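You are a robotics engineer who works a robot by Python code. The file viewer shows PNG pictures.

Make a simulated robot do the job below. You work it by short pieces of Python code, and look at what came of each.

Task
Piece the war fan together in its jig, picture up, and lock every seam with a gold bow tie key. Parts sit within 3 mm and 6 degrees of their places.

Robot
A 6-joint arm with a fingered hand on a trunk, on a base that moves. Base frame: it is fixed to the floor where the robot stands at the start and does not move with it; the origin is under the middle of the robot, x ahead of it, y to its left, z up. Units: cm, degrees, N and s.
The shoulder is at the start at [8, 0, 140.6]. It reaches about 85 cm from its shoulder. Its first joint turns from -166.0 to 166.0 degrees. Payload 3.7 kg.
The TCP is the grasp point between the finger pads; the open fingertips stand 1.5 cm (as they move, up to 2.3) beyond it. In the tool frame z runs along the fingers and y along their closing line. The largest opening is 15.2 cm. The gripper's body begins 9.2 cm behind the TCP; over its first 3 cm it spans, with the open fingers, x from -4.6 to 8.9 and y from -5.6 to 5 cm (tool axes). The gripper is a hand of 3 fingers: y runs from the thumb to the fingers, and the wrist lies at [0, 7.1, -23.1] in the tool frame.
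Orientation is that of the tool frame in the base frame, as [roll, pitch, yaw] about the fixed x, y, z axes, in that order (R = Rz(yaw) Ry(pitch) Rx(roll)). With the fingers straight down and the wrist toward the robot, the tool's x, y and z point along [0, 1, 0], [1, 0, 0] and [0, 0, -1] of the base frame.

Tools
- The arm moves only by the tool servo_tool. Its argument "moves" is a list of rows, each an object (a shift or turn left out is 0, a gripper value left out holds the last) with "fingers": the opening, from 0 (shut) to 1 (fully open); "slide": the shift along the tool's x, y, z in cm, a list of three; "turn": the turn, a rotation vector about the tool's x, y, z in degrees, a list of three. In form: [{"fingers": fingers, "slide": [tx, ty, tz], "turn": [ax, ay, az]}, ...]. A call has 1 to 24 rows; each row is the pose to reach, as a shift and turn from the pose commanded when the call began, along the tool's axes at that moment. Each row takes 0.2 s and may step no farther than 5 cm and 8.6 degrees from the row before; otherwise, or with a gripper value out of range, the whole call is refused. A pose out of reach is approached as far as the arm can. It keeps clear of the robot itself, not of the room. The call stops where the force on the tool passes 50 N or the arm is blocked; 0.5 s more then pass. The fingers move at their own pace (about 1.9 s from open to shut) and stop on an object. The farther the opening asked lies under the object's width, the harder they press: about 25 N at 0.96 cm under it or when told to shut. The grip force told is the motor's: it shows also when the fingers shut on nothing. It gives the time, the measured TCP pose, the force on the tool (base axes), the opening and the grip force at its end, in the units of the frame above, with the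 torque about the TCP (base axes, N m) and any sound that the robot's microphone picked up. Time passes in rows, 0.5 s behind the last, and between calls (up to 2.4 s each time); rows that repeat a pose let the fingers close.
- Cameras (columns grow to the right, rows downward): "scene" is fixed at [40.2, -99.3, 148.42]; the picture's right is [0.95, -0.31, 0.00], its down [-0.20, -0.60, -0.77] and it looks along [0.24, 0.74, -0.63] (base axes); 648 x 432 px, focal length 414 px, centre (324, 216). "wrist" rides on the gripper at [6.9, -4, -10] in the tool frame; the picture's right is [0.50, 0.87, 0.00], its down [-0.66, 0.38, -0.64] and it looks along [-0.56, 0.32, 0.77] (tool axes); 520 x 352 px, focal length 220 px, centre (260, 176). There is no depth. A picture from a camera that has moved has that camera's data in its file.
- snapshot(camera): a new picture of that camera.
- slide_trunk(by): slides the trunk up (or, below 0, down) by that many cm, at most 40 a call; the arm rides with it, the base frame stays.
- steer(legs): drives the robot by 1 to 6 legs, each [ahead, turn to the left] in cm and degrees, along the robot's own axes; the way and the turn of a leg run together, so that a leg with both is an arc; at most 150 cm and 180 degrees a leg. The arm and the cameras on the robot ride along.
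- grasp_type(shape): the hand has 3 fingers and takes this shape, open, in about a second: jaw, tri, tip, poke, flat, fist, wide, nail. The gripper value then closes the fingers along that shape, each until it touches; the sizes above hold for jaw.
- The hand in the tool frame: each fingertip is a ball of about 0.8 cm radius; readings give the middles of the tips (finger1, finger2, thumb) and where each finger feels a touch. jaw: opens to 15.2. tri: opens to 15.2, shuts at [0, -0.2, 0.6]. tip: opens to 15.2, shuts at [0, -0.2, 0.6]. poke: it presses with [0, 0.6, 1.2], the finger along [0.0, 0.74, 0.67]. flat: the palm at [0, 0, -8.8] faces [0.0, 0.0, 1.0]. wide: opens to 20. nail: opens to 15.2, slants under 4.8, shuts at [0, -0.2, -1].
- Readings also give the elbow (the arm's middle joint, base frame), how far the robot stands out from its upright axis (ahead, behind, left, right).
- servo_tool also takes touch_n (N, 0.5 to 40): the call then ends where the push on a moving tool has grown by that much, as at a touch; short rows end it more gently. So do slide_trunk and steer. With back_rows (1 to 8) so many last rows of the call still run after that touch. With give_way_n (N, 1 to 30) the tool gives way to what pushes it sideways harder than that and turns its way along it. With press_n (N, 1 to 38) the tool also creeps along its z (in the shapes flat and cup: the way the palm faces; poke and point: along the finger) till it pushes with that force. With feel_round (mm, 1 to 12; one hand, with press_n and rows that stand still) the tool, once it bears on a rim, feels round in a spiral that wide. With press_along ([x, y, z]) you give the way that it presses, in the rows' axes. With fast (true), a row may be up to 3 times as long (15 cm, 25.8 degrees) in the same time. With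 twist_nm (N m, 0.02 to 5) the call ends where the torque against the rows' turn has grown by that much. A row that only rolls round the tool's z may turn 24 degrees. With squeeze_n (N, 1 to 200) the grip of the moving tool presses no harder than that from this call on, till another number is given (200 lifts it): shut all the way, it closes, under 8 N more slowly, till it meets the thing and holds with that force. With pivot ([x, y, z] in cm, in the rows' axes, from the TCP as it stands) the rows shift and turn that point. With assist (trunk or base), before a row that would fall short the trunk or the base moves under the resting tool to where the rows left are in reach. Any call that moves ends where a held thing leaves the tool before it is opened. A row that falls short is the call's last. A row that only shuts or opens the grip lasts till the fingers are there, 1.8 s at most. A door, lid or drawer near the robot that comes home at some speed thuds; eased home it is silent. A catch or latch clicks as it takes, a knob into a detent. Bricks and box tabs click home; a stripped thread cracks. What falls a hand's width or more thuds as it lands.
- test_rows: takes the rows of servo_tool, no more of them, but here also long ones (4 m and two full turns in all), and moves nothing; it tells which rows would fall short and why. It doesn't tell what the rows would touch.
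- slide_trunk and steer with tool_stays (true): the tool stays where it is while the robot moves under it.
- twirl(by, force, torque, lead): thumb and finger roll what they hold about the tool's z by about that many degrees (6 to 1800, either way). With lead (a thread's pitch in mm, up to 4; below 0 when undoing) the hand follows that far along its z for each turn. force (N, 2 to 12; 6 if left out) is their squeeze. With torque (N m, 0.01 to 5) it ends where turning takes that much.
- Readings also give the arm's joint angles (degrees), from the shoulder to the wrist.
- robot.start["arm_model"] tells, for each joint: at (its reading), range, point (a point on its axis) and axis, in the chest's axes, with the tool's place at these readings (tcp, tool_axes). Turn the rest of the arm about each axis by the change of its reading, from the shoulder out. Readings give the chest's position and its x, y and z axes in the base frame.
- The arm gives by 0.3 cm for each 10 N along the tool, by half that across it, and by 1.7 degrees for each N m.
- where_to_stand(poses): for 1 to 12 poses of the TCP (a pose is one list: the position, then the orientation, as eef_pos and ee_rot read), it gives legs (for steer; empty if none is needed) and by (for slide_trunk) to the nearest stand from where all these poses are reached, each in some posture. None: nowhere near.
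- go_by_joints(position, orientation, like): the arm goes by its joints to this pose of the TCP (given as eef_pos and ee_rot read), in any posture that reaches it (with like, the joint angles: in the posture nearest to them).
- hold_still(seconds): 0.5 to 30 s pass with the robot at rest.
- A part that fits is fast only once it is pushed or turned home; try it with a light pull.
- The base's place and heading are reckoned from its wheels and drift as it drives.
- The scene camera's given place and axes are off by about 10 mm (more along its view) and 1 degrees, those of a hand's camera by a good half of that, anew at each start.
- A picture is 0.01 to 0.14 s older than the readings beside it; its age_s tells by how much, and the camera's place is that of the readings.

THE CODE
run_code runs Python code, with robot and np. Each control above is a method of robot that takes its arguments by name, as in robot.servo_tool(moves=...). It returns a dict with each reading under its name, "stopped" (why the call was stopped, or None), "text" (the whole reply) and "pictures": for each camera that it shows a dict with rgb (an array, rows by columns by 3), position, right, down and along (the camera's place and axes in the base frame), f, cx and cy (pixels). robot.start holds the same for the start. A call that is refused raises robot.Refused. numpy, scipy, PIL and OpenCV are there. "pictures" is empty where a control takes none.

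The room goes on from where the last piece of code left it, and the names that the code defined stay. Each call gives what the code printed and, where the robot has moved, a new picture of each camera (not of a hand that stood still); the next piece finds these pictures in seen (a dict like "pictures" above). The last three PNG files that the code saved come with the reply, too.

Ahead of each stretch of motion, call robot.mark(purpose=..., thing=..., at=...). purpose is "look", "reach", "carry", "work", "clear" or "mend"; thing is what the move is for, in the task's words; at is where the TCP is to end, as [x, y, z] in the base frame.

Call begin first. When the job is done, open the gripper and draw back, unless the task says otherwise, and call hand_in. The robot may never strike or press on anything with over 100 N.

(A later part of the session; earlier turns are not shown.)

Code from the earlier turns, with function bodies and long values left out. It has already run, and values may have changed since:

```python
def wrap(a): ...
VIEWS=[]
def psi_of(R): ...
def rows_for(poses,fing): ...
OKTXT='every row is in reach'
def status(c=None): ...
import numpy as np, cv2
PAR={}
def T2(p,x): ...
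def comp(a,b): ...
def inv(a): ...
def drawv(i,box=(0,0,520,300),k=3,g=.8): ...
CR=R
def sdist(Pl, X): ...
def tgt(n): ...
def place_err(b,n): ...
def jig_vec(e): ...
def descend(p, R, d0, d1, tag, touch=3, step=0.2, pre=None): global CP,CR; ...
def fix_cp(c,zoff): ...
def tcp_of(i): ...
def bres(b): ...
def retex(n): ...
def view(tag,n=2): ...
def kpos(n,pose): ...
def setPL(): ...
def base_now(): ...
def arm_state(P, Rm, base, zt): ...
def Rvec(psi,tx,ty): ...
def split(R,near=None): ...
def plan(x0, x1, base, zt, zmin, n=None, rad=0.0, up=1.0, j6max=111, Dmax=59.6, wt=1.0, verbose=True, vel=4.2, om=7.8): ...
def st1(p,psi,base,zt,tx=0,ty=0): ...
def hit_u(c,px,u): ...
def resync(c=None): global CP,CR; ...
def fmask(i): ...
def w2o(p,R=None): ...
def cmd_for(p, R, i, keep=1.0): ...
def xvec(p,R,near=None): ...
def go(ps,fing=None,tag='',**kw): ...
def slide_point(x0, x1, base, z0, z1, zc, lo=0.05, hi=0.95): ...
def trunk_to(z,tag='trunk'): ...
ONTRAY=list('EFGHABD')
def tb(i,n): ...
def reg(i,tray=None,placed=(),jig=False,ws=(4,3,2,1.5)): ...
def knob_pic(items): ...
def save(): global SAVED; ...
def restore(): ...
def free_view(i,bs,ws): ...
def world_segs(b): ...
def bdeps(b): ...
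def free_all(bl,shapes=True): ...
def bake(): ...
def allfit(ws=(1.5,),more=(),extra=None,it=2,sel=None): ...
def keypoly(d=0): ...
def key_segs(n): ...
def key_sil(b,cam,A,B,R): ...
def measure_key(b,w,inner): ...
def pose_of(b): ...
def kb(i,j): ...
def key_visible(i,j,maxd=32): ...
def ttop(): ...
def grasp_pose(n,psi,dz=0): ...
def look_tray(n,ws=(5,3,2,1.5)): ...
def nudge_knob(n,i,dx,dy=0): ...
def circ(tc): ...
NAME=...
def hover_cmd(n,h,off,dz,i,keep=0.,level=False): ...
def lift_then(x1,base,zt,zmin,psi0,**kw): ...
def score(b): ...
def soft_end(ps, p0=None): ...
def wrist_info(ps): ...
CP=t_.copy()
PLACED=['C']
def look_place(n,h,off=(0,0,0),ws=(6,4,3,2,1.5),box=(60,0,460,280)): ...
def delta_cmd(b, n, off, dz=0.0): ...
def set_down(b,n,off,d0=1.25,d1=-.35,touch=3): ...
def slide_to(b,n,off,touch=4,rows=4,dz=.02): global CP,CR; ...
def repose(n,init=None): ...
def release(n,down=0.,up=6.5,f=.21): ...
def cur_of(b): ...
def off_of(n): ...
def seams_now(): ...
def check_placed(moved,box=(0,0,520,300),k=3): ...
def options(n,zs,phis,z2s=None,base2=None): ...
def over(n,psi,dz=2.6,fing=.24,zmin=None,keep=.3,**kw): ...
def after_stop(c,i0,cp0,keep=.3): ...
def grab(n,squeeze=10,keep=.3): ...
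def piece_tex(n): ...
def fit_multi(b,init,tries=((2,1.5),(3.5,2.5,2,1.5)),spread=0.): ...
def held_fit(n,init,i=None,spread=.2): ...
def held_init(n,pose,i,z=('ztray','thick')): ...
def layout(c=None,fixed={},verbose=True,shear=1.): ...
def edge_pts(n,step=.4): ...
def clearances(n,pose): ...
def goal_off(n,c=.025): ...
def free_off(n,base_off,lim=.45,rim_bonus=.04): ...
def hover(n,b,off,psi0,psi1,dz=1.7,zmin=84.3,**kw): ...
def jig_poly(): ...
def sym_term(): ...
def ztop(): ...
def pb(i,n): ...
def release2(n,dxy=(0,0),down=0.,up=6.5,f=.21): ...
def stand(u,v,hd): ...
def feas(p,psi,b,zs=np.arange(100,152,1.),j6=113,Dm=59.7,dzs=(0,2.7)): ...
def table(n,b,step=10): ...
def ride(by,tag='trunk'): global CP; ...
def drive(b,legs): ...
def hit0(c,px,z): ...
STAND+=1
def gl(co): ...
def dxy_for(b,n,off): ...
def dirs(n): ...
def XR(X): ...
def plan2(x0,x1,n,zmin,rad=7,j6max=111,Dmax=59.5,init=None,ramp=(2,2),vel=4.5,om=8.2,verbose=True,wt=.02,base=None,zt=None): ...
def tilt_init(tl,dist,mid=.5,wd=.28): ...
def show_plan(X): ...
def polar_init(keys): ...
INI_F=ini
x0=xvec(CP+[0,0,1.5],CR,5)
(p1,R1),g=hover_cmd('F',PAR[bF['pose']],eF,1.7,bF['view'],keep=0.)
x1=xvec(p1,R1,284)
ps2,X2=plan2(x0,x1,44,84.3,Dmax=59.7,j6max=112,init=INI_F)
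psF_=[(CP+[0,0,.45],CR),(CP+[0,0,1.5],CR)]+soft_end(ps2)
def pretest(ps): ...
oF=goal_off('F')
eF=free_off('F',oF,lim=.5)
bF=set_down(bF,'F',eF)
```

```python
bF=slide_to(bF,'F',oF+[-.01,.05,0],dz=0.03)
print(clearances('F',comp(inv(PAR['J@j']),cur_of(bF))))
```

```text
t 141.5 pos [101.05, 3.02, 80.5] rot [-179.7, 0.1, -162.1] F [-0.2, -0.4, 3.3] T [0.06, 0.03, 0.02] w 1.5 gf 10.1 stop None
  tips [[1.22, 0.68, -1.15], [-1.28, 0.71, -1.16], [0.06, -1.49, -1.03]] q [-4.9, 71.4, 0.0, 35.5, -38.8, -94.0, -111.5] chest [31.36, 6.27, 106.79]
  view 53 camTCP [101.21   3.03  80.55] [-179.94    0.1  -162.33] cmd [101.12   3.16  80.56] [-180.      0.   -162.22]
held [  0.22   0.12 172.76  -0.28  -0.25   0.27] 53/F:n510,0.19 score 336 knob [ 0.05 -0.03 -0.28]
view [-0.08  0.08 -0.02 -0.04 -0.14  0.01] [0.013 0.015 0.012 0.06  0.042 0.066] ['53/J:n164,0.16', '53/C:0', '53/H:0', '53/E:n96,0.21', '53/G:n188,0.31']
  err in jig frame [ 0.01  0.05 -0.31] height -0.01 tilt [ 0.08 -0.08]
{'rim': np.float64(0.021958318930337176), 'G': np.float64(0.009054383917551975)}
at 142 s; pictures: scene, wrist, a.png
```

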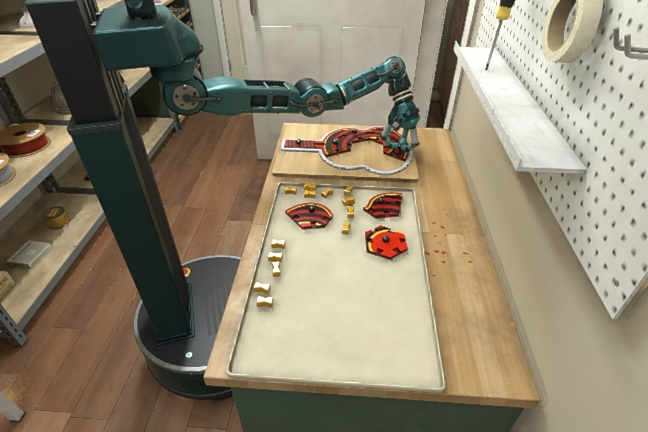

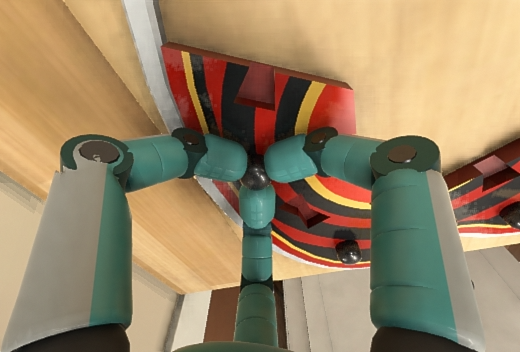

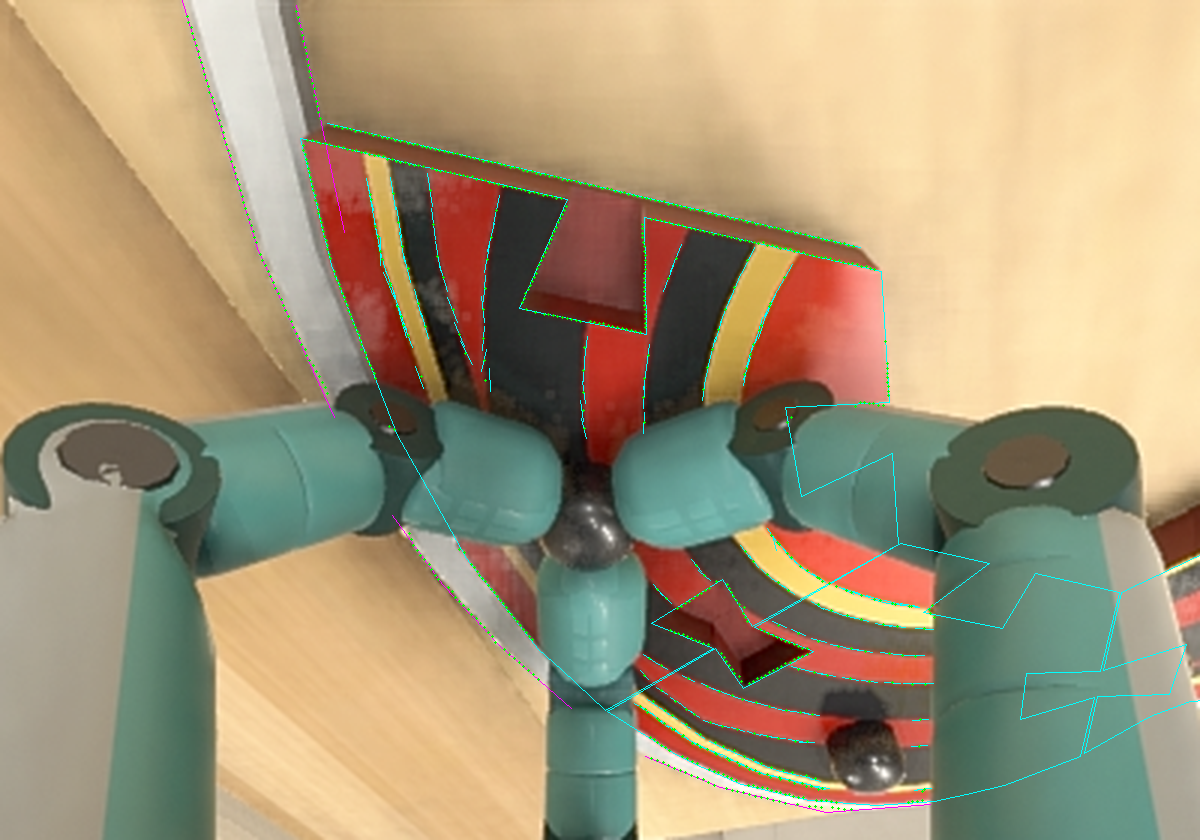

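```python
r=release('F',down=0,up=4.5);c=view('clearF');status(c)
repose('F',cur_of(bF));PLACED.append('F');check_placed('F');save()
base,zt=base_now()
def table2(n,zs,step=5,j6=113.5,Dm=59.9,hov=(2.7,1.9)):
    k1,k2,d1,d2,dl=dirs(n);b=base_now()[0]
    for z in zs:
        o=[]
        for ph in range(-180,180,step):
            s=[st1([*k1,79.4+dz],d1+ph,b,z) for dz in (0,hov[0])]+[st1([*k2,80.5+dz],d1+ph+dl,b,z) for dz in (0,hov[1])]
            if all(x[0]<=Dm and abs(x[1])<=j6 and abs(x[2])<=170 for x in s): o.append('%d>%d'%(ph,wrap(d1+ph+dl-d2)))
        print(n,z,' '.join(o))
for n in 'ABD': table2(n,(126,129,132,134,135,136,137,138))
```

```text
t 144.0 pos [100.97, 2.88, 85.11] rot [-179.6, 0.0, -162.1] F [0.3, 0.5, 0.4] T [-0.02, -0.05, 0.0] w 3.48 gf 0.1 stop None
  tips [[2.29, 1.25, -0.95], [-2.33, 1.28, -1.01], [-0.03, -2.72, -1.03]] q [-4.8, 75.1, 0.0, 37.0, -39.2, -97.9, -114.7] chest [31.41, 6.28, 106.79]
  view 54 camTCP [101.14   2.89  84.92] [-179.75    0.23 -162.25] cmd [101.12   3.16  85.06] [-180.      0.   -162.22]
view [-0.04  0.1   0.06  0.01 -0.02 -0.09] ['54/J:n129,0.13', '54/C:0', '54/H:n2,0.29', '54/E:n57,0.22', '54/G:n244,0.29', '54/F:n396,0.17'] [array([0.01, 0.02, 0.1 ])]
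seams (gap,shear,angle): HC[ 0.04 -0.08 -0.12] HE[0.11 0.06 0.19] EG[ 0.06 -0.01 -0.33] GF[ 0.04 -0.02 -0.39]
off place: C[-0.02 -0.04 -0.2 ] H[-0.04  0.    0.06] E[0.01 0.01 0.2 ] G[0.01 0.02 0.06] F[ 0.    0.04 -0.33]
A 126 -75>90 -70>95
A 129 -80>85
A 132 -90>75
A 134 
A 135 
A 136 
A 137 
A 138 
B 126 -95>10 -90>15 -85>20 -80>25 -75>30 -70>35 -65>40 -60>45 -55>50 -50>55 -45>60 -40>65 -35>70 -30>75 -25>80 -20>85
B 129 -95>10 -90>15 -85>20 -80>25 -75>30 -70>35 -65>40 -60>45 -55>50 -50>55 -45>60 -40>65 -35>70 -30>75 -25>80 -20>85 -15>90 -10>95
B 132 -85>20 -80>25 -75>30 -70>35 -65>40 -60>45 -55>50 -50>55 -45>60 -40>65 -35>70 -30>75 -25>80 -20>85 -15>90 -10>95
B 134 -75>30 -70>35 -65>40 -60>45 -55>50 -50>55 -45>60 -40>65 -35>70 -30>75 -25>80 -20>85 -15>90 -10>95
B 135 -70>35 -65>40 -60>45 -55>50 -50>55 -45>60 -40>65 -35>70 -30>75 -25>80 -20>85 -15>90 -10>95 10>115
B 136 -65>40 -60>45 -55>50 -50>55 -45>60 -40>65 -35>70 -30>75 -25>80 -20>85 -15>90 -10>95 10>115 15>120 20>125
B 137 -60>45 -55>50 -50>55 -45>60 -40>65 -35>70 -30>75 -25>80 -20>85 -15>90 -10>95 10>115 15>120 20>125 25>130 30>135
B 138 -55>50 -50>55 -45>60 -40>65 -35>70 -30>75 -25>80 -20>85 -15>90 -10>95 10>115 15>120 20>125 25>130
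D 126 -75>-71 -70>-66 -65>-61 -60>-56 -55>-51 -50>-46 -45>-41 -40>-36 -35>-31 -30>-26 -25>-21 -20>-16 -15>-11 10>13 15>18 20>23 25>28 30>33 35>38 40>43 45>48 50>53 55>58 60>63 65>68 70>73 75>78
D 129 -60>-56 -55>-51 -50>-46 -45>-41 -40>-36 -35>-31 -30>-26 -25>-21 -20>-16 -15>-11 10>13 15>18 20>23 25>28 30>33 35>38 40>43 45>48 50>53 55>58 60>63
D 132 -45>-41 -40>-36 -35>-31 -30>-26 -25>-21 -20>-16 -15>-11 10>13 15>18 20>23 25>28 30>33 35>38 40>43 45>48
D 134 -35>-31 -30>-26 -25>-21 -20>-16 -15>-11 10>13 15>18 20>23 25>28 30>33 35>38
D 135 -25>-21 -20>-16 -15>-11 10>13 15>18 20>23 25>28
D 136 10>13
D 137 
D 138
at 144 s; pictures: scene, wrist, a.png
```

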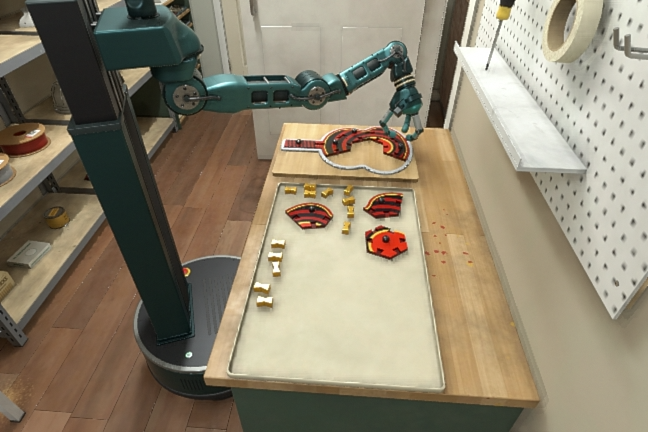

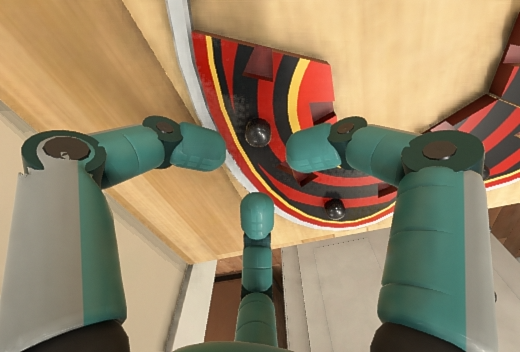

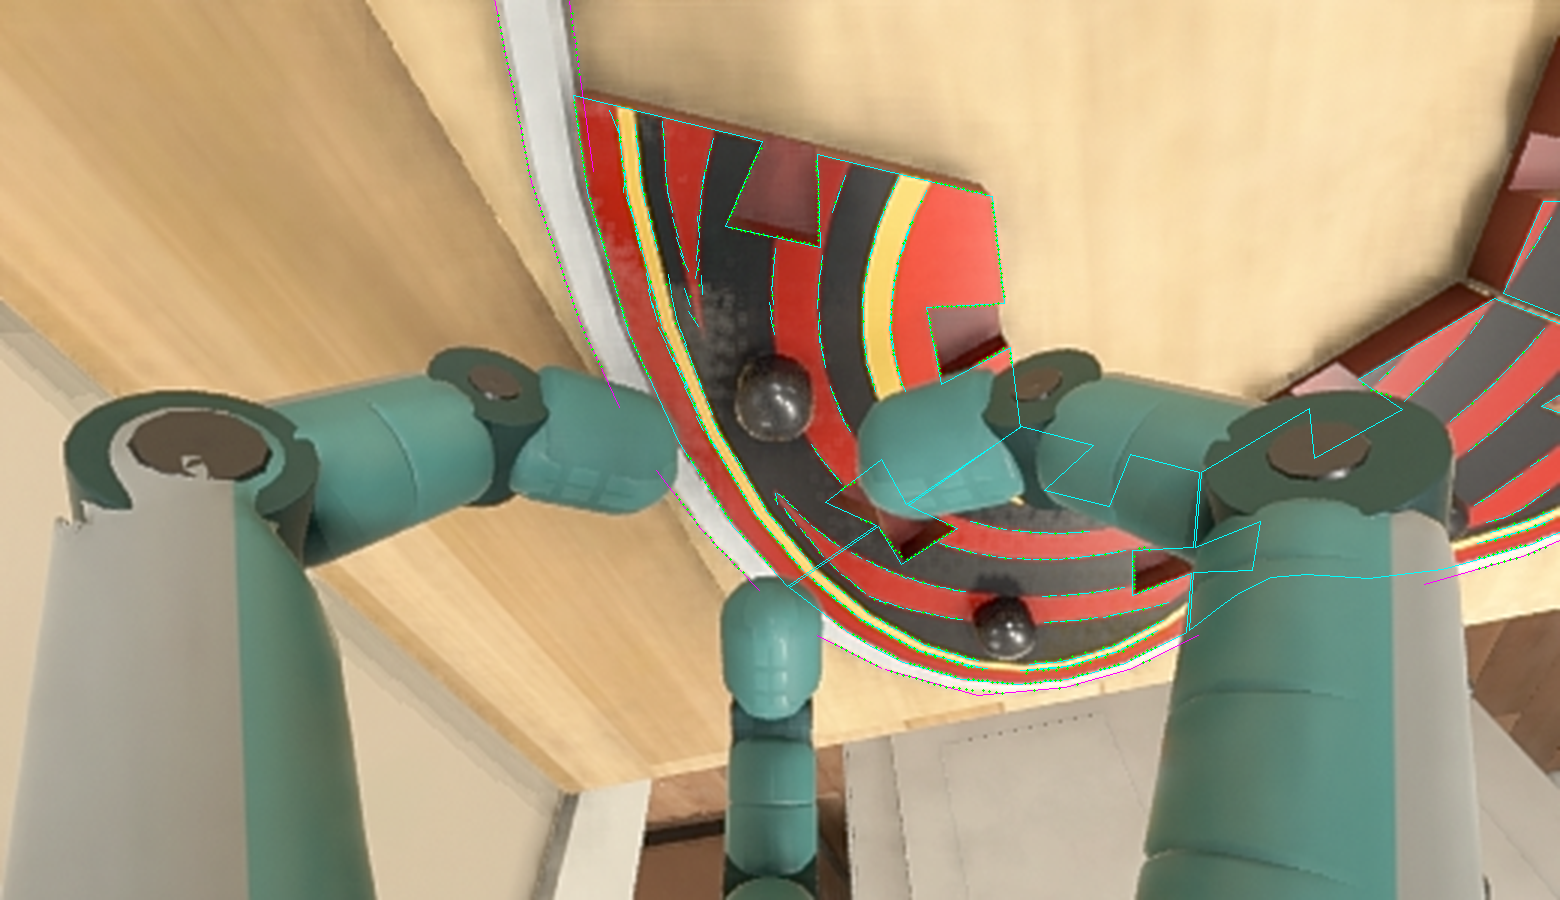

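```python
k1,k2,d1,d2,dl=dirs('A');print(d1,d2,dl)
for z in (130,131,132,133):
    for ph in (-84,-87,-90,-93): print(z,ph,st1([*k1,79.3],d1+ph,base,z),st1([*k1,82.1],d1+ph,base,z)[1],'|',round(wrap(d1+ph+dl-d2)),st1([*k2,80.5],d1+ph+dl,base,z),st1([*k2,82.3],d1+ph+dl,base,z)[1])
```

```text
-42.8415165760925 -10.172335286633054 -161.99629048407093
130 -84 [ 44.8 108.2  98.7  97. ] 112.4 | 81 [ 59.7  84.3 -86.7 110. ] 88.5
130 -87 [ 45.1 109.9  96.4  97.1] 114.1 | 78 [ 59.3  83.6 -90.1 109.3] 87.5
130 -90 [ 45.4 111.6  94.   97.2] 115.8 | 75 [ 59.   82.7 -93.3 108.6] 86.5
130 -93 [ 45.6 113.2  91.7  97.3] 117.4 | 72 [ 58.7  81.8 -96.5 108. ] 85.4
131 -84 [ 45.4 106.6  97.2  97.9] 110.9 | 81 [ 60.1  81.4 -84.2 111.7] 86.3
131 -87 [ 45.7 108.3  94.9  98. ] 112.6 | 78 [ 59.8  81.  -87.9 110.8] 85.4
131 -90 [ 46.  110.   92.5  98.1] 114.3 | 75 [ 59.5  80.4 -91.3 110. ] 84.5
131 -93 [ 46.2 111.7  90.2  98.2] 115.9 | 72 [ 59.1  79.5 -94.6 109.3] 83.4
132 -84 [ 46.  105.   95.7  98.9] 109.4 | 81 [ 60.6  77.1 -80.5 114.1] 83.8
132 -87 [ 46.3 106.8  93.4  99. ] 111.1 | 78 [ 60.2  77.8 -85.1 112.6] 83.1
132 -90 [ 46.6 108.5  91.   99.1] 112.8 | 75 [ 59.9  77.6 -88.9 111.6] 82.3
132 -93 [ 46.9 110.1  88.7  99.2] 114.4 | 72 [ 59.6  77.  -92.5 110.8] 81.3
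133 -84 [ 46.7 103.5  94.3  99.9] 107.9 | 81 [ 61.   74.4 -78.  115.8] 80.7
133 -87 [ 47.  105.2  91.9 100. ] 109.6 | 78 [ 60.7  72.4 -80.1 115.7] 80.5
133 -90 [ 47.2 106.9  89.6 100.1] 111.3 | 75 [ 60.4  74.  -85.7 113.7] 79.9
133 -93 [ 47.5 108.5  87.2 100.2] 112.9 | 72 [ 60.1  74.  -89.8 112.5] 79.1
at 144 s; pictures: none, as the robot has not moved
```

```python
def over2(n,psi,psi0,nrows,zmin=84.8,dz=2.6,fing=.24,keep=.3,ramp=(1,2.5),**kw):
    bth=PAR['base%d'%STAND][2];g,Rg=grasp_pose(n,psi+bth,dz);p,R=cmd_for(g,Rg,len(VIEWS)-1,keep)
    x0=xvec(CP,CR,psi0);x1=xvec(p,R,psi);x0[4:]=0;x1[4:]=0;ps,X=plan2(x0,x1,nrows,zmin,ramp=ramp,**kw);ps[-1]=(p,R);ps=soft_end(ps);wrist_info(ps)
    if not pretest(ps): show_plan(X);raise RuntimeError('short')
    r=go(ps,fing,tag='over'+n);c=view('over'+n);status(c);return c
def see_jig(box=(0,0,520,352),k=3):
    i=len(VIEWS)-1;tcp_of(i);bs=reg(i,ONTRAY,PLACED,True);drawv(i,box,k).save('b.png')
psA=d1-87
robot.mark(purpose='reach',thing=NAME['A'],at=list(w2o(grasp_pose('A',psA)[0])))
ride(131-base_now()[1]-.2);c=view('high');status(c);see_jig()
c=over2('A',psA,-72,13,j6max=112.5,Dmax=60.2)
look_tray('A')
```

```text
t 147.4 pos [101.05, 2.84, 108.79] rot [-179.7, 0.1, -162.1] F [0.3, 0.4, -0.1] T [0.01, 0.0, 0.0] w 3.53 gf 0.0 stop None
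  tips [[2.29, 1.25, -0.95], [-2.33, 1.28, -1.01], [-0.03, -2.72, -1.03]] q [-4.9, 75.0, 0.0, 36.9, -39.2, -97.8, -114.6] chest [31.53, 6.15, 130.87]
t 147.4 pos [101.05, 2.84, 108.79] rot [-179.7, 0.1, -162.1] F [0.3, 0.4, -0.1] T [0.01, 0.0, 0.0] w 3.53 gf 0.0 stop None
  tips [[2.29, 1.25, -0.95], [-2.33, 1.28, -1.01], [-0.03, -2.72, -1.03]] q [-4.9, 75.0, 0.0, 36.9, -39.2, -97.8, -114.6] chest [31.53, 6.15, 130.87]
  view 55 camTCP [101.25   2.97 108.79] [-179.84    0.29 -162.26] cmd [101.12   3.16 109.14] [-180.      0.   -162.22]
view 55 [-0.1   0.04 -0.01  0.    0.07  0.02] 55/C:0 55/H:n86,0.25 55/E:n83,0.19 55/G:n289,0.26 55/F:n338,0.28 55/J:n146,0.17
plan2 n13 cost 13.3 step 4.3/5.3 Dmax 59.6 j6 113 j7 100..119 el 98 tilt 3 z 82.3-109.1
wrist farthest [ 86.4  45.  130.1] tcp u max 90.9
every row is in reach
t 150.4 pos [65.07, -18.25, 82.03] rot [179.9, 0.2, 140.0] F [-0.2, 0.4, 0.4] T [0.0, 0.02, 0.03] w 3.53 gf 0.0 stop None
  tips [[2.29, 1.25, -0.95], [-2.33, 1.28, -1.01], [-0.03, -2.72, -1.03]] q [30.7, 11.0, 0.0, 102.3, -43.5, -112.4, -99.6] chest [31.52, 6.14, 130.87]
  view 56 camTCP [ 65.17 -18.19  82.05] [179.94   0.4  140.04] cmd [ 65.12 -17.76  82.28] [179.96  -0.07 140.16]
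view 56 [-0.04  0.05 -0.03 -0.    0.06  0.04] 56/B:n194,0.20 56/D:n222,0.23
A moved by [ 0.04 -0.02 -0.08] 56/A:n361,0.30
[-0.09  0.07  0.    0.01  0.09  0.03] 56/A:n364,0.22
at 150 s; pictures: scene, wrist, b.png, a.png
```

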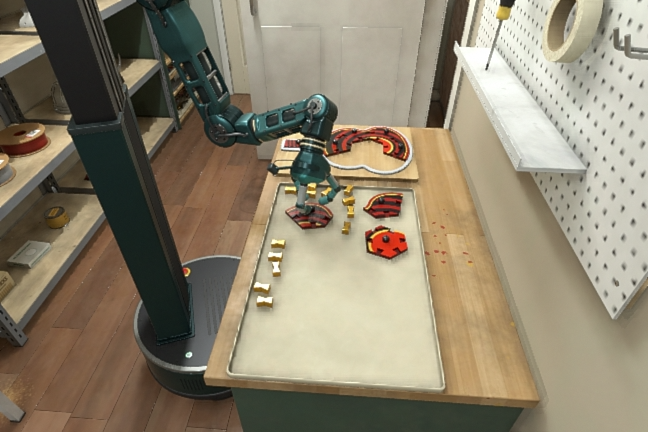

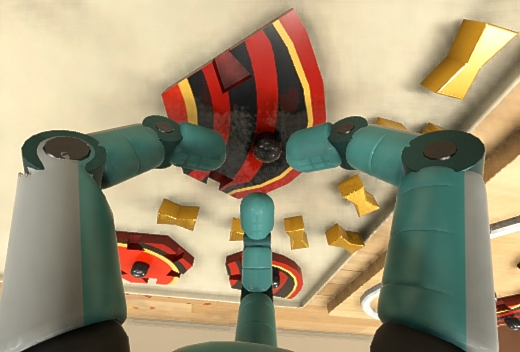

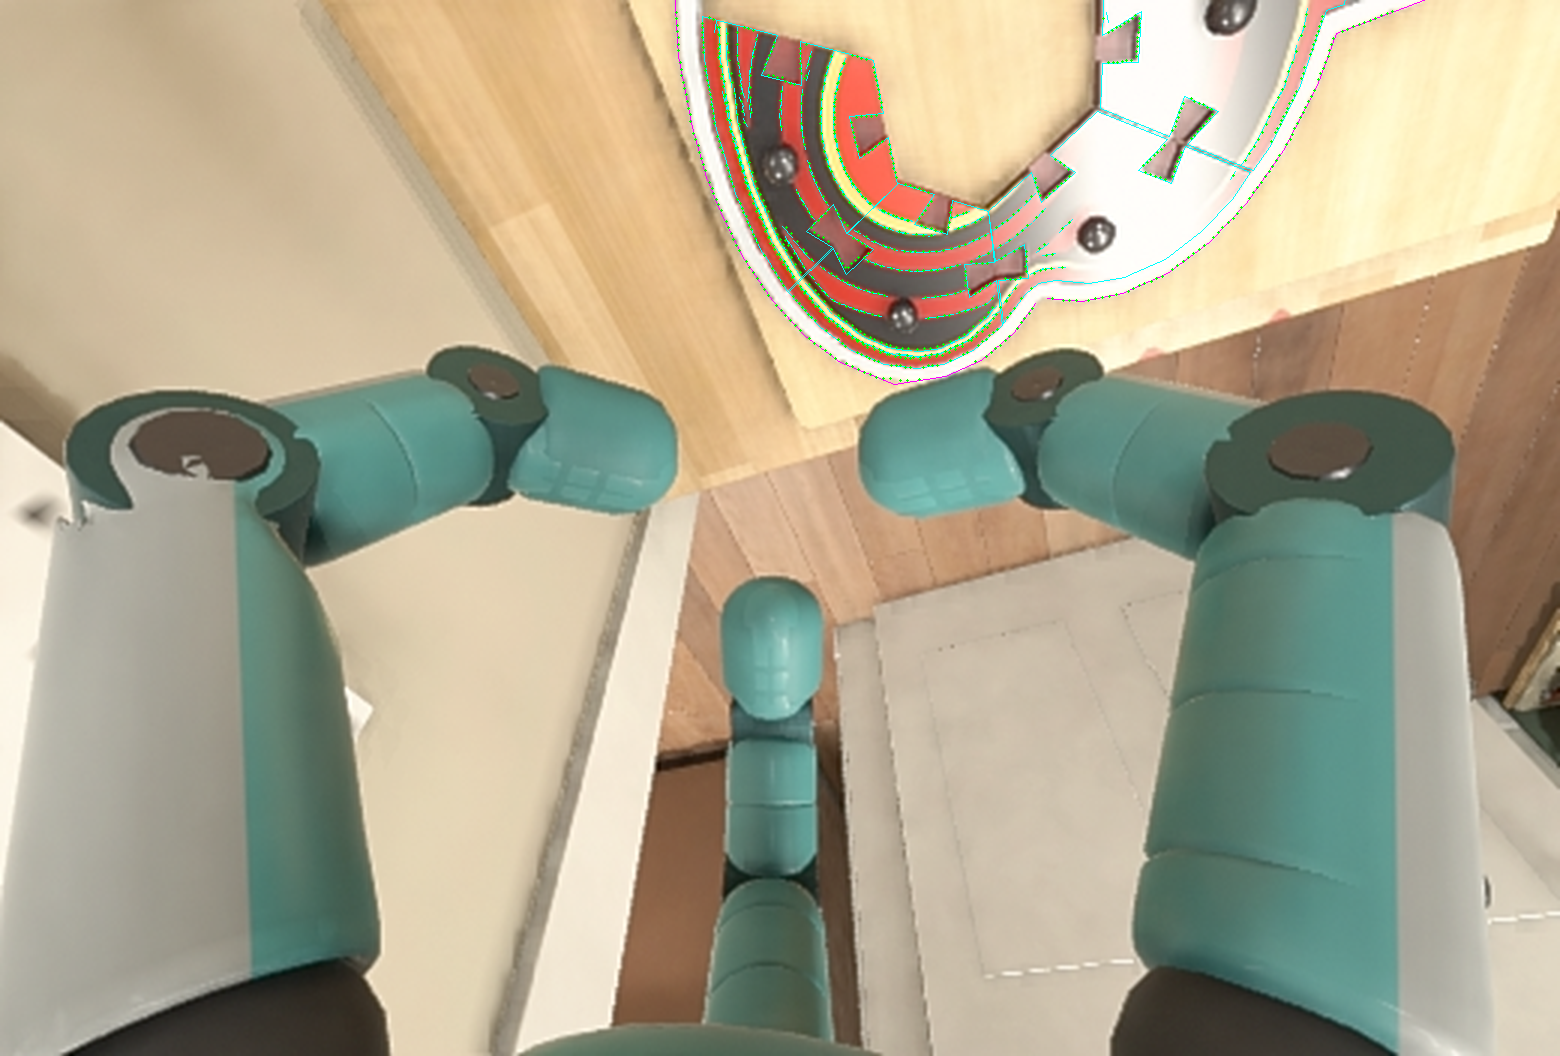

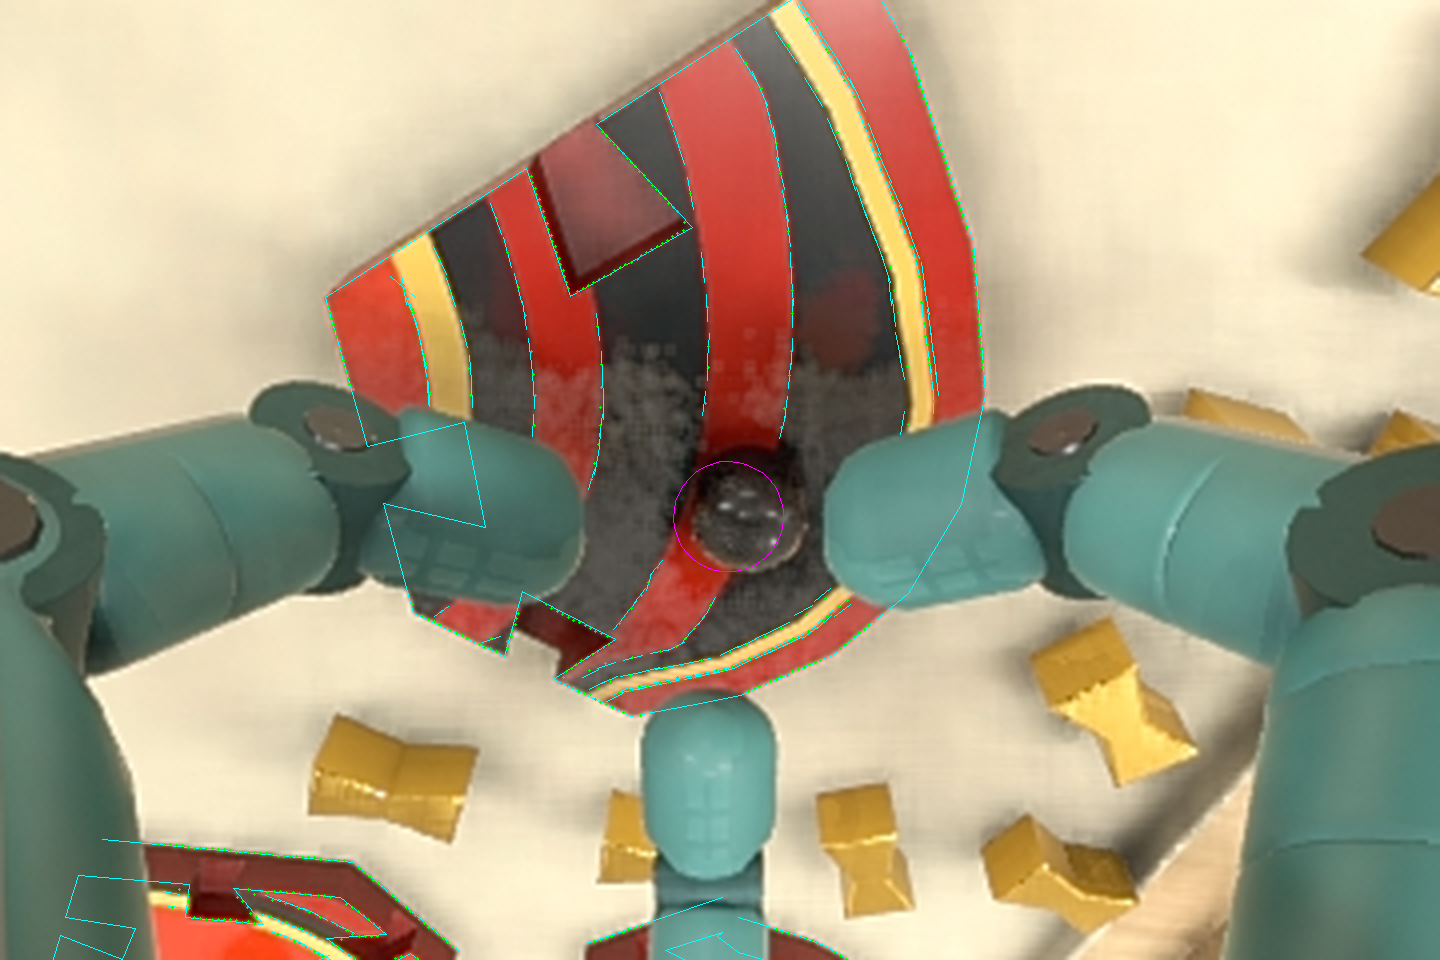

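```python
nudge_knob('A',56,5.2,0)
bA=grab('A',keep=.4)
if bA is not None: drawv(len(VIEWS)-1,(60,0,460,280),3).save('a.png')
```

```text
STOPPED stopped in row 7: the force on the tool changed by as much as was asked; the commanded pose now lies on the row's line, as far along as the tool got
touch z over top -0.08 [None, None, [0.09, -2.55, -0.2]] [0.0, 0.1, 0.7]
t 154.1 pos [65.13, -17.71, 79.46] rot [-180.0, 0.3, 140.1] F [-0.3, -0.3, 0.1] T [0.01, -0.03, 0.02] w 1.48 gf 8.7 stop None
  tips [[1.54, 0.88, -1.04], [-1.52, 0.84, -0.99], [0.03, -1.39, -1.01]] q [29.9, 9.8, 0.0, 98.1, -42.3, -108.8, -95.2] chest [31.49, 6.14, 130.87]
  view 58 camTCP [ 65.23 -17.71  79.52] [179.99   0.32 140.22] cmd [ 65.21 -17.34  79.57] [179.99  -0.16 140.11]
[[0.99, 0.64, -0.76], [-0.86, 0.65, -0.83], [-0.04, -0.65, -0.88]] [0.06 0.32 0.98]
held [ -0.18  -0.29 -48.64  -0.13  -0.04   0.26] 58/A:n368,0.25 score 240 knob [ 0.03  0.2  -0.13]
view 58 [-0.01  0.   -0.07 -0.03  0.09  0.03] 58/B:n191,0.17 58/D:n161,0.30
at 154 s; pictures: scene, wrist, a.png
```

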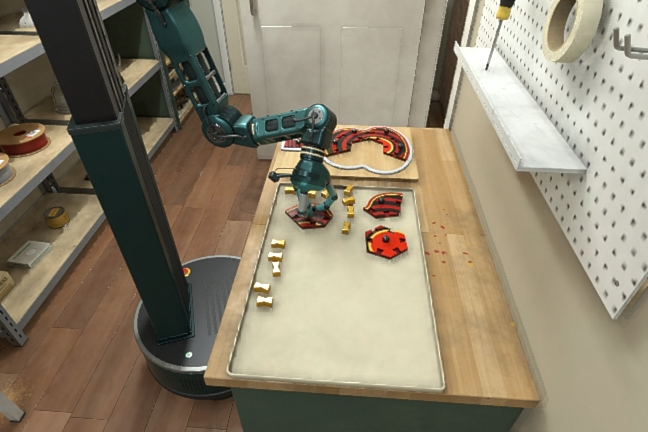

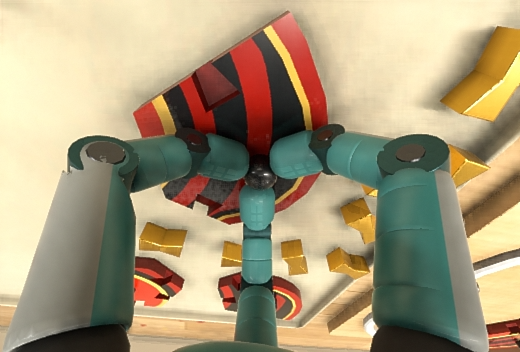

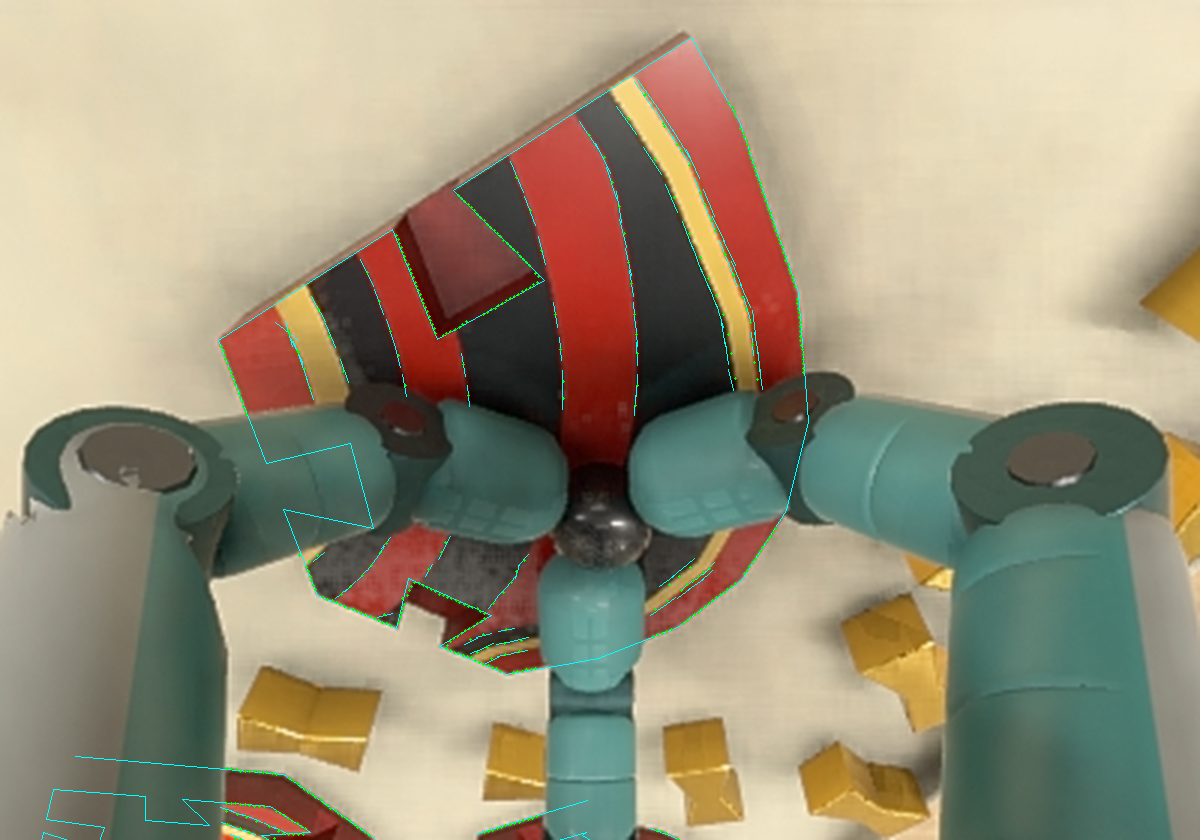

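```python
CP=CP+[.05,-.3,-.2]
save();allfit();piece_tex('A');allfit();FAN=layout();oA=goal_off('A');eA=free_off('A',oA,lim=.55)
hA=PAR[bA['pose']].copy();hA[:2]+=[0,-.25];hA[3]=-.22
(p1,R1),g=hover_cmd('A',hA,eA,1.7,bA['view'],keep=0.);print(p1,psi_of(R1),st1(p1,psi_of(R1),base,zt),st1(p1-[0,0,1.9],psi_of(R1),base,zt))
x0=xvec(CP+[0,0,1.7],CR,-130);x0[4:]=0;x1=xvec(p1,R1,-292);x1[4:]=0;print(x0,x1)
ps2,X2=plan2(x0,x1,24,84.3,Dmax=59.5,j6max=112,ramp=(4,2),init=tilt_init(12,52));show_plan(X2)
drawv(58,(60,0,460,280),3).save('a.png')
```

```text
tex 213
gap,clear [0.069 0.087]
gap,clear [0.098 0.1  ]
HC[ 0.04 -0.08 -0.13] HE[0.11 0.06 0.19] EG[ 0.06 -0.02 -0.4 ] GF[ 0.03 -0.03 -0.27] FA[ 0.11 -0.06  0.75] AB[ 0.08 -0.   -0.4 ] BH[0.1  0.02 0.03] HD[ 0.09 -0.    0.1 ] BD[ 0.13 -0.01  0.24] AD[ 0.12  0.02 -0.33] FD[ 0.09 -0.06  0.54] GD[0.09 0.02 0.23] ED[ 0.2   0.   -4.38]
goal A [ 0.02 -0.02  0.2 ] {'rim': -0.01, 'F': 0.06}
entry [-0.07  0.03 -0.57] {'rim': 0.08, 'F': 0.12}
[92.58722762 -3.76637659 82.29616229] 67.44448778774341 [  53.1  116.6 -120.7   91.4] [  53.2  115.1 -118.9   90.4]
[  65.25708731  -17.63661929   81.06593418 -129.89014368    0.            0.        ] [  92.58722762   -3.76637659   82.29616229 -292.55551221    0.            0.        ]
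plan2 n24 cost 15.5 step 3.3/8.2 Dmax 59.5 j6 112 j7 -93..97 el 98 tilt 19 z 81.1-86.6
[[  67.     8.7   81.1 -129.9    0.    69.1   15.4  104.1   44.3  111.7   97.5   97.9]
 [  69.8    7.9   82.1 -131.9    1.1   71.7   14.6  105.1   45.9  111.9   95.7   98.9]
 [  72.8    7.1   83.1 -134.5    2.4   74.5   13.8  106.2   47.8  112.    93.   100.1]
 [  75.9    6.4   84.1 -137.8    3.8   77.4   13.1  107.2   49.8  112.    88.8  101.7]
 [  78.8    6.1   84.9 -142.     5.3   80.2   12.6  108.1   51.9  112.    83.1  103.5]
 [  81.3    6.    85.4 -147.3    6.9   82.6   12.3  108.7   53.9  112.    75.5  105.3]
 [  83.6    6.4   85.7 -153.5    8.7   84.7   12.2  109.    55.7  112.    66.6  107.2]
 [  85.4    7.    85.8 -160.5   10.5   86.4   12.3  109.4   57.1  112.    57.   109. ]
 [  86.9    7.9   86.  -168.    12.4   87.7   12.5  109.7   58.1  112.    47.   110.7]
 [  88.1    9.    86.2 -175.9   14.2   88.6   12.9  110.    58.8  111.9   37.1  112. ]
 [  89.    10.3   86.3 -183.9   15.9   89.2   13.3  110.2   59.2  111.9   27.5  112.9]
 [  89.8   11.7   86.4 -192.    17.3   89.6   13.8  110.4   59.4  111.9   18.2  113.5]
 [  90.3   13.2   86.5 -200.1   18.4   89.8   14.4  110.6   59.5  112.     9.   113.7]
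 [  90.6   14.8   86.6 -208.3   18.8   89.9   15.   110.7   59.5  112.    -0.1  113.8]
 [  90.7   16.4   86.6 -216.5   18.4   89.9   15.6  110.7   59.5  112.    -9.2  113.8]
 [  90.5   18.1   86.6 -224.7   17.2   90.    16.3  110.7   59.5  111.8  -18.4  113.8]
 [  90.3   19.7   86.6 -232.7   15.6   90.    17.   110.6   59.5  111.2  -27.7  113.7]
 [  89.9   21.4   86.6 -240.7   13.6   90.    17.8  110.5   59.5  110.1  -37.   113.5]
 [  89.5   23.1   86.5 -248.6   11.4   89.8   18.7  110.2   59.4  108.5  -46.3  113.3]
 [  89.1   24.8   86.3 -256.5    9.1   89.6   19.6  109.9   59.3  106.2  -55.4  112.8]
 [  88.7   26.4   86.  -264.3    6.8   89.3   20.6  109.4   59.1  103.3  -64.4  112.2]
 [  88.2   27.9   85.4 -272.1    4.7   88.8   21.6  108.7   58.9   99.8  -72.8  111.6]
 [  87.8   29.4   84.6 -279.5    2.8   88.3   22.7  107.8   58.8   95.6  -80.5  110.9]
 [  87.4   30.7   83.5 -286.4    1.3   87.6   23.8  106.6   58.8   90.7  -87.   110.1]
 [  87.    32.    82.3 -292.6    0.    87.    24.9  105.4   58.8   85.8  -92.6  109.5]]
at 154 s; pictures: a.png
```

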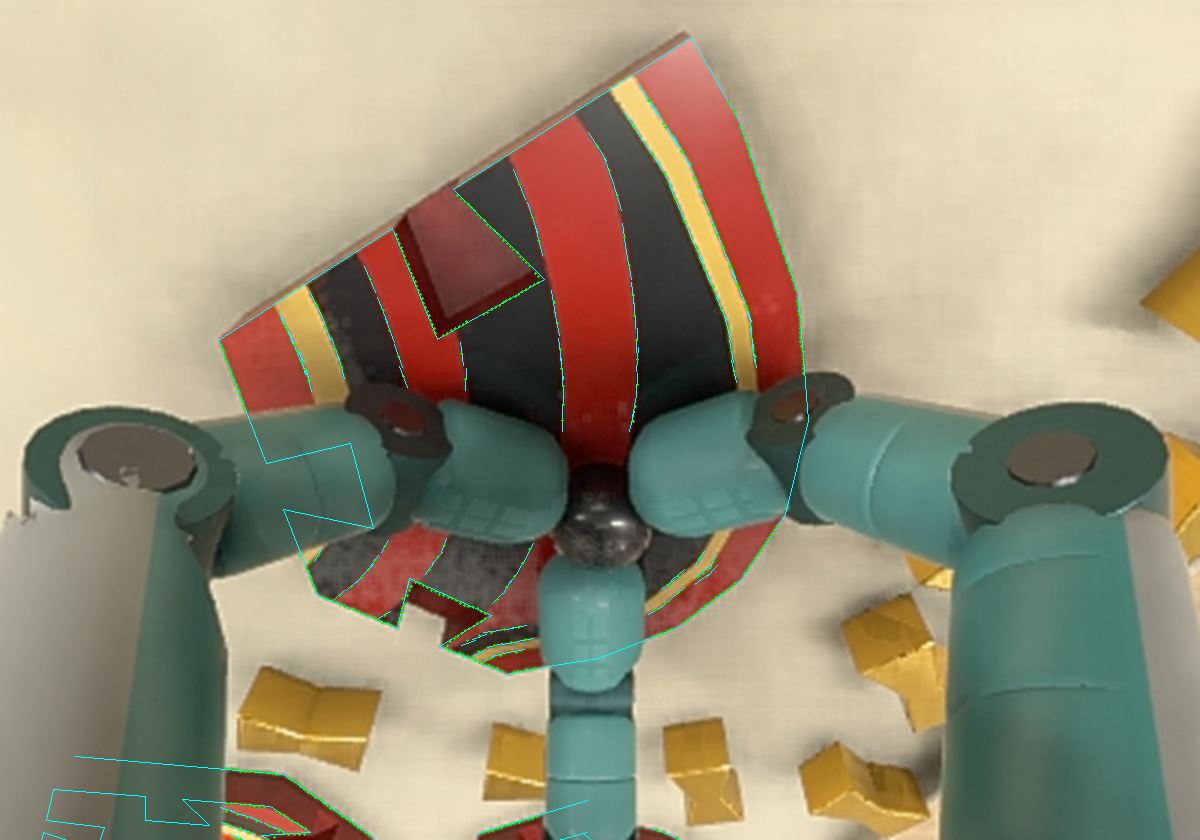

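```python
def free_off2(n,base_off,lim=.6,rim_bonus=.05,pen=.05):
    from scipy.optimize import minimize
    def f(x):
        cl=clearances(n,FAN[n]+base_off+x*[1,1,8]);cl['rim']+=rim_bonus;v=np.array(list(cl.values()))
        return np.log(np.exp(-v*80).sum())/80+max(0,np.linalg.norm(x)-lim)*2+pen*np.linalg.norm(x)
    rng=np.random.default_rng(0);Q=rng.normal(size=(500,3));Q*=(lim*rng.random(500)/np.linalg.norm(Q,axis=1))[:,None];Q=Q[np.argsort([f(q) for q in Q])[:3]]
    s=min((minimize(f,q,method='Nelder-Mead',options=dict(xatol=.005,fatol=.001,initial_simplex=q+np.r_[[[0,0,0]],np.eye(3)*.06])) for q in Q),key=lambda s:s.fun)
    o=base_off+s.x*[1,1,8];print('entry',o.round(2),{k:round(float(v),2) for k,v in clearances(n,FAN[n]+o).items()});return o
for lim in (.4,.8,1.3): free_off2('A',oA,lim,pen=.02)
VA=T2(FAN['A']+oA,PAR['V_A'].reshape(-1,2));print(np.c_[VA,sdist(jig_poly(),VA)].round(2))
```

```text
entry [-0.07  0.03 -0.54] {'rim': 0.07, 'F': 0.12}
entry [-0.07  0.03 -0.55] {'rim': 0.07, 'F': 0.12}
entry [-0.07  0.02 -0.55] {'rim': 0.07, 'F': 0.12}
[[ 31.63  -3.13   8.  ]
 [ 26.56  -6.02   4.62]
 [ 26.14 -10.72   0.12]
 [ 27.13 -11.66   0.08]
 [ 27.82 -12.32   0.07]
 [ 29.68 -13.3    0.05]
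 [ 31.61 -13.58   0.03]
 [ 33.46 -13.19   0.08]
 [ 35.26 -12.15  -0.01]
 [ 36.83 -10.53   0.03]
 [ 38.18  -8.37   0.05]
 [ 38.56  -7.34   0.07]]
at 154 s; pictures: none, as the robot has not moved
```

```python
eA=np.array([-.09,.03,-.6]);(p1,R1),g=hover_cmd('A',hA,eA,1.7,bA['view'],keep=0.)
x0=xvec(CP+[0,0,2.0],CR,-130);x0[4:]=0;x1=xvec(p1,R1,-292);x1[4:]=0
ps2,X2=plan2(x0,x1,24,84.3,Dmax=59.5,j6max=112.2,ramp=(3.5,2),init=tilt_init(12,52));ps2[-1]=(p1,R1)
ps=[(CP+[0,0,.5],CR),(CP+[0,0,2.0],CR)]+soft_end(ps2)
if pretest(ps):
    robot.mark(purpose='carry',thing=NAME['A'],at=list(w2o(g)))
    r=go(ps,tag='carryA');c=view('hoverA');status(c);print(r.get('touch'));bA=look_place('A',hA,box=(0,0,520,300))
```

```text
plan2 n24 cost 15.3 step 3.2/8.2 Dmax 59.5 j6 112 j7 -93..98 el 98 tilt 19 z 81.4-86.6
every row is in reach
t 160.5 pos [92.36, -3.76, 82.54] rot [-180.0, -0.2, -22.3] F [-0.2, -0.2, -0.6] T [-0.01, 0.02, -0.02] w 1.38 gf 10.1 stop None
  tips [[1.25, 0.8, -1.01], [-1.32, 0.78, -0.99], [0.0, -1.35, -1.1]] q [16.7, 45.1, 0.0, 44.5, 40.0, -86.8, 92.9] chest [31.52, 6.14, 130.87]
  view 59 camTCP [92.42 -3.8  82.49] [-179.98   -0.16  -22.19] cmd [92.57 -3.76 82.3 ] [180.     0.   -22.58]
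[[0.8, 0.57, -0.81], [-0.73, 0.63, -0.76], [0.02, -0.67, -1.09]]
held [ -0.17  -0.34 -48.53  -0.22   1.18   0.08] 59/A:n365,0.17 score 269 knob [ 0.05  0.14 -0.21]
view [-0.02  0.06 -0.    0.05  0.08 -0.17] [0.007 0.007 0.014 0.047 0.044 0.05 ] ['59/J:n101,0.15', '59/C:0', '59/H:n73,0.23', '59/E:n17,0.54', '59/G:0', '59/F:n153,0.41']
  err in jig frame [-0.26 -0.21 -0.26] height 1.89 tilt [-0.61 -1.06]
at 160 s; pictures: scene, wrist, a.png
```

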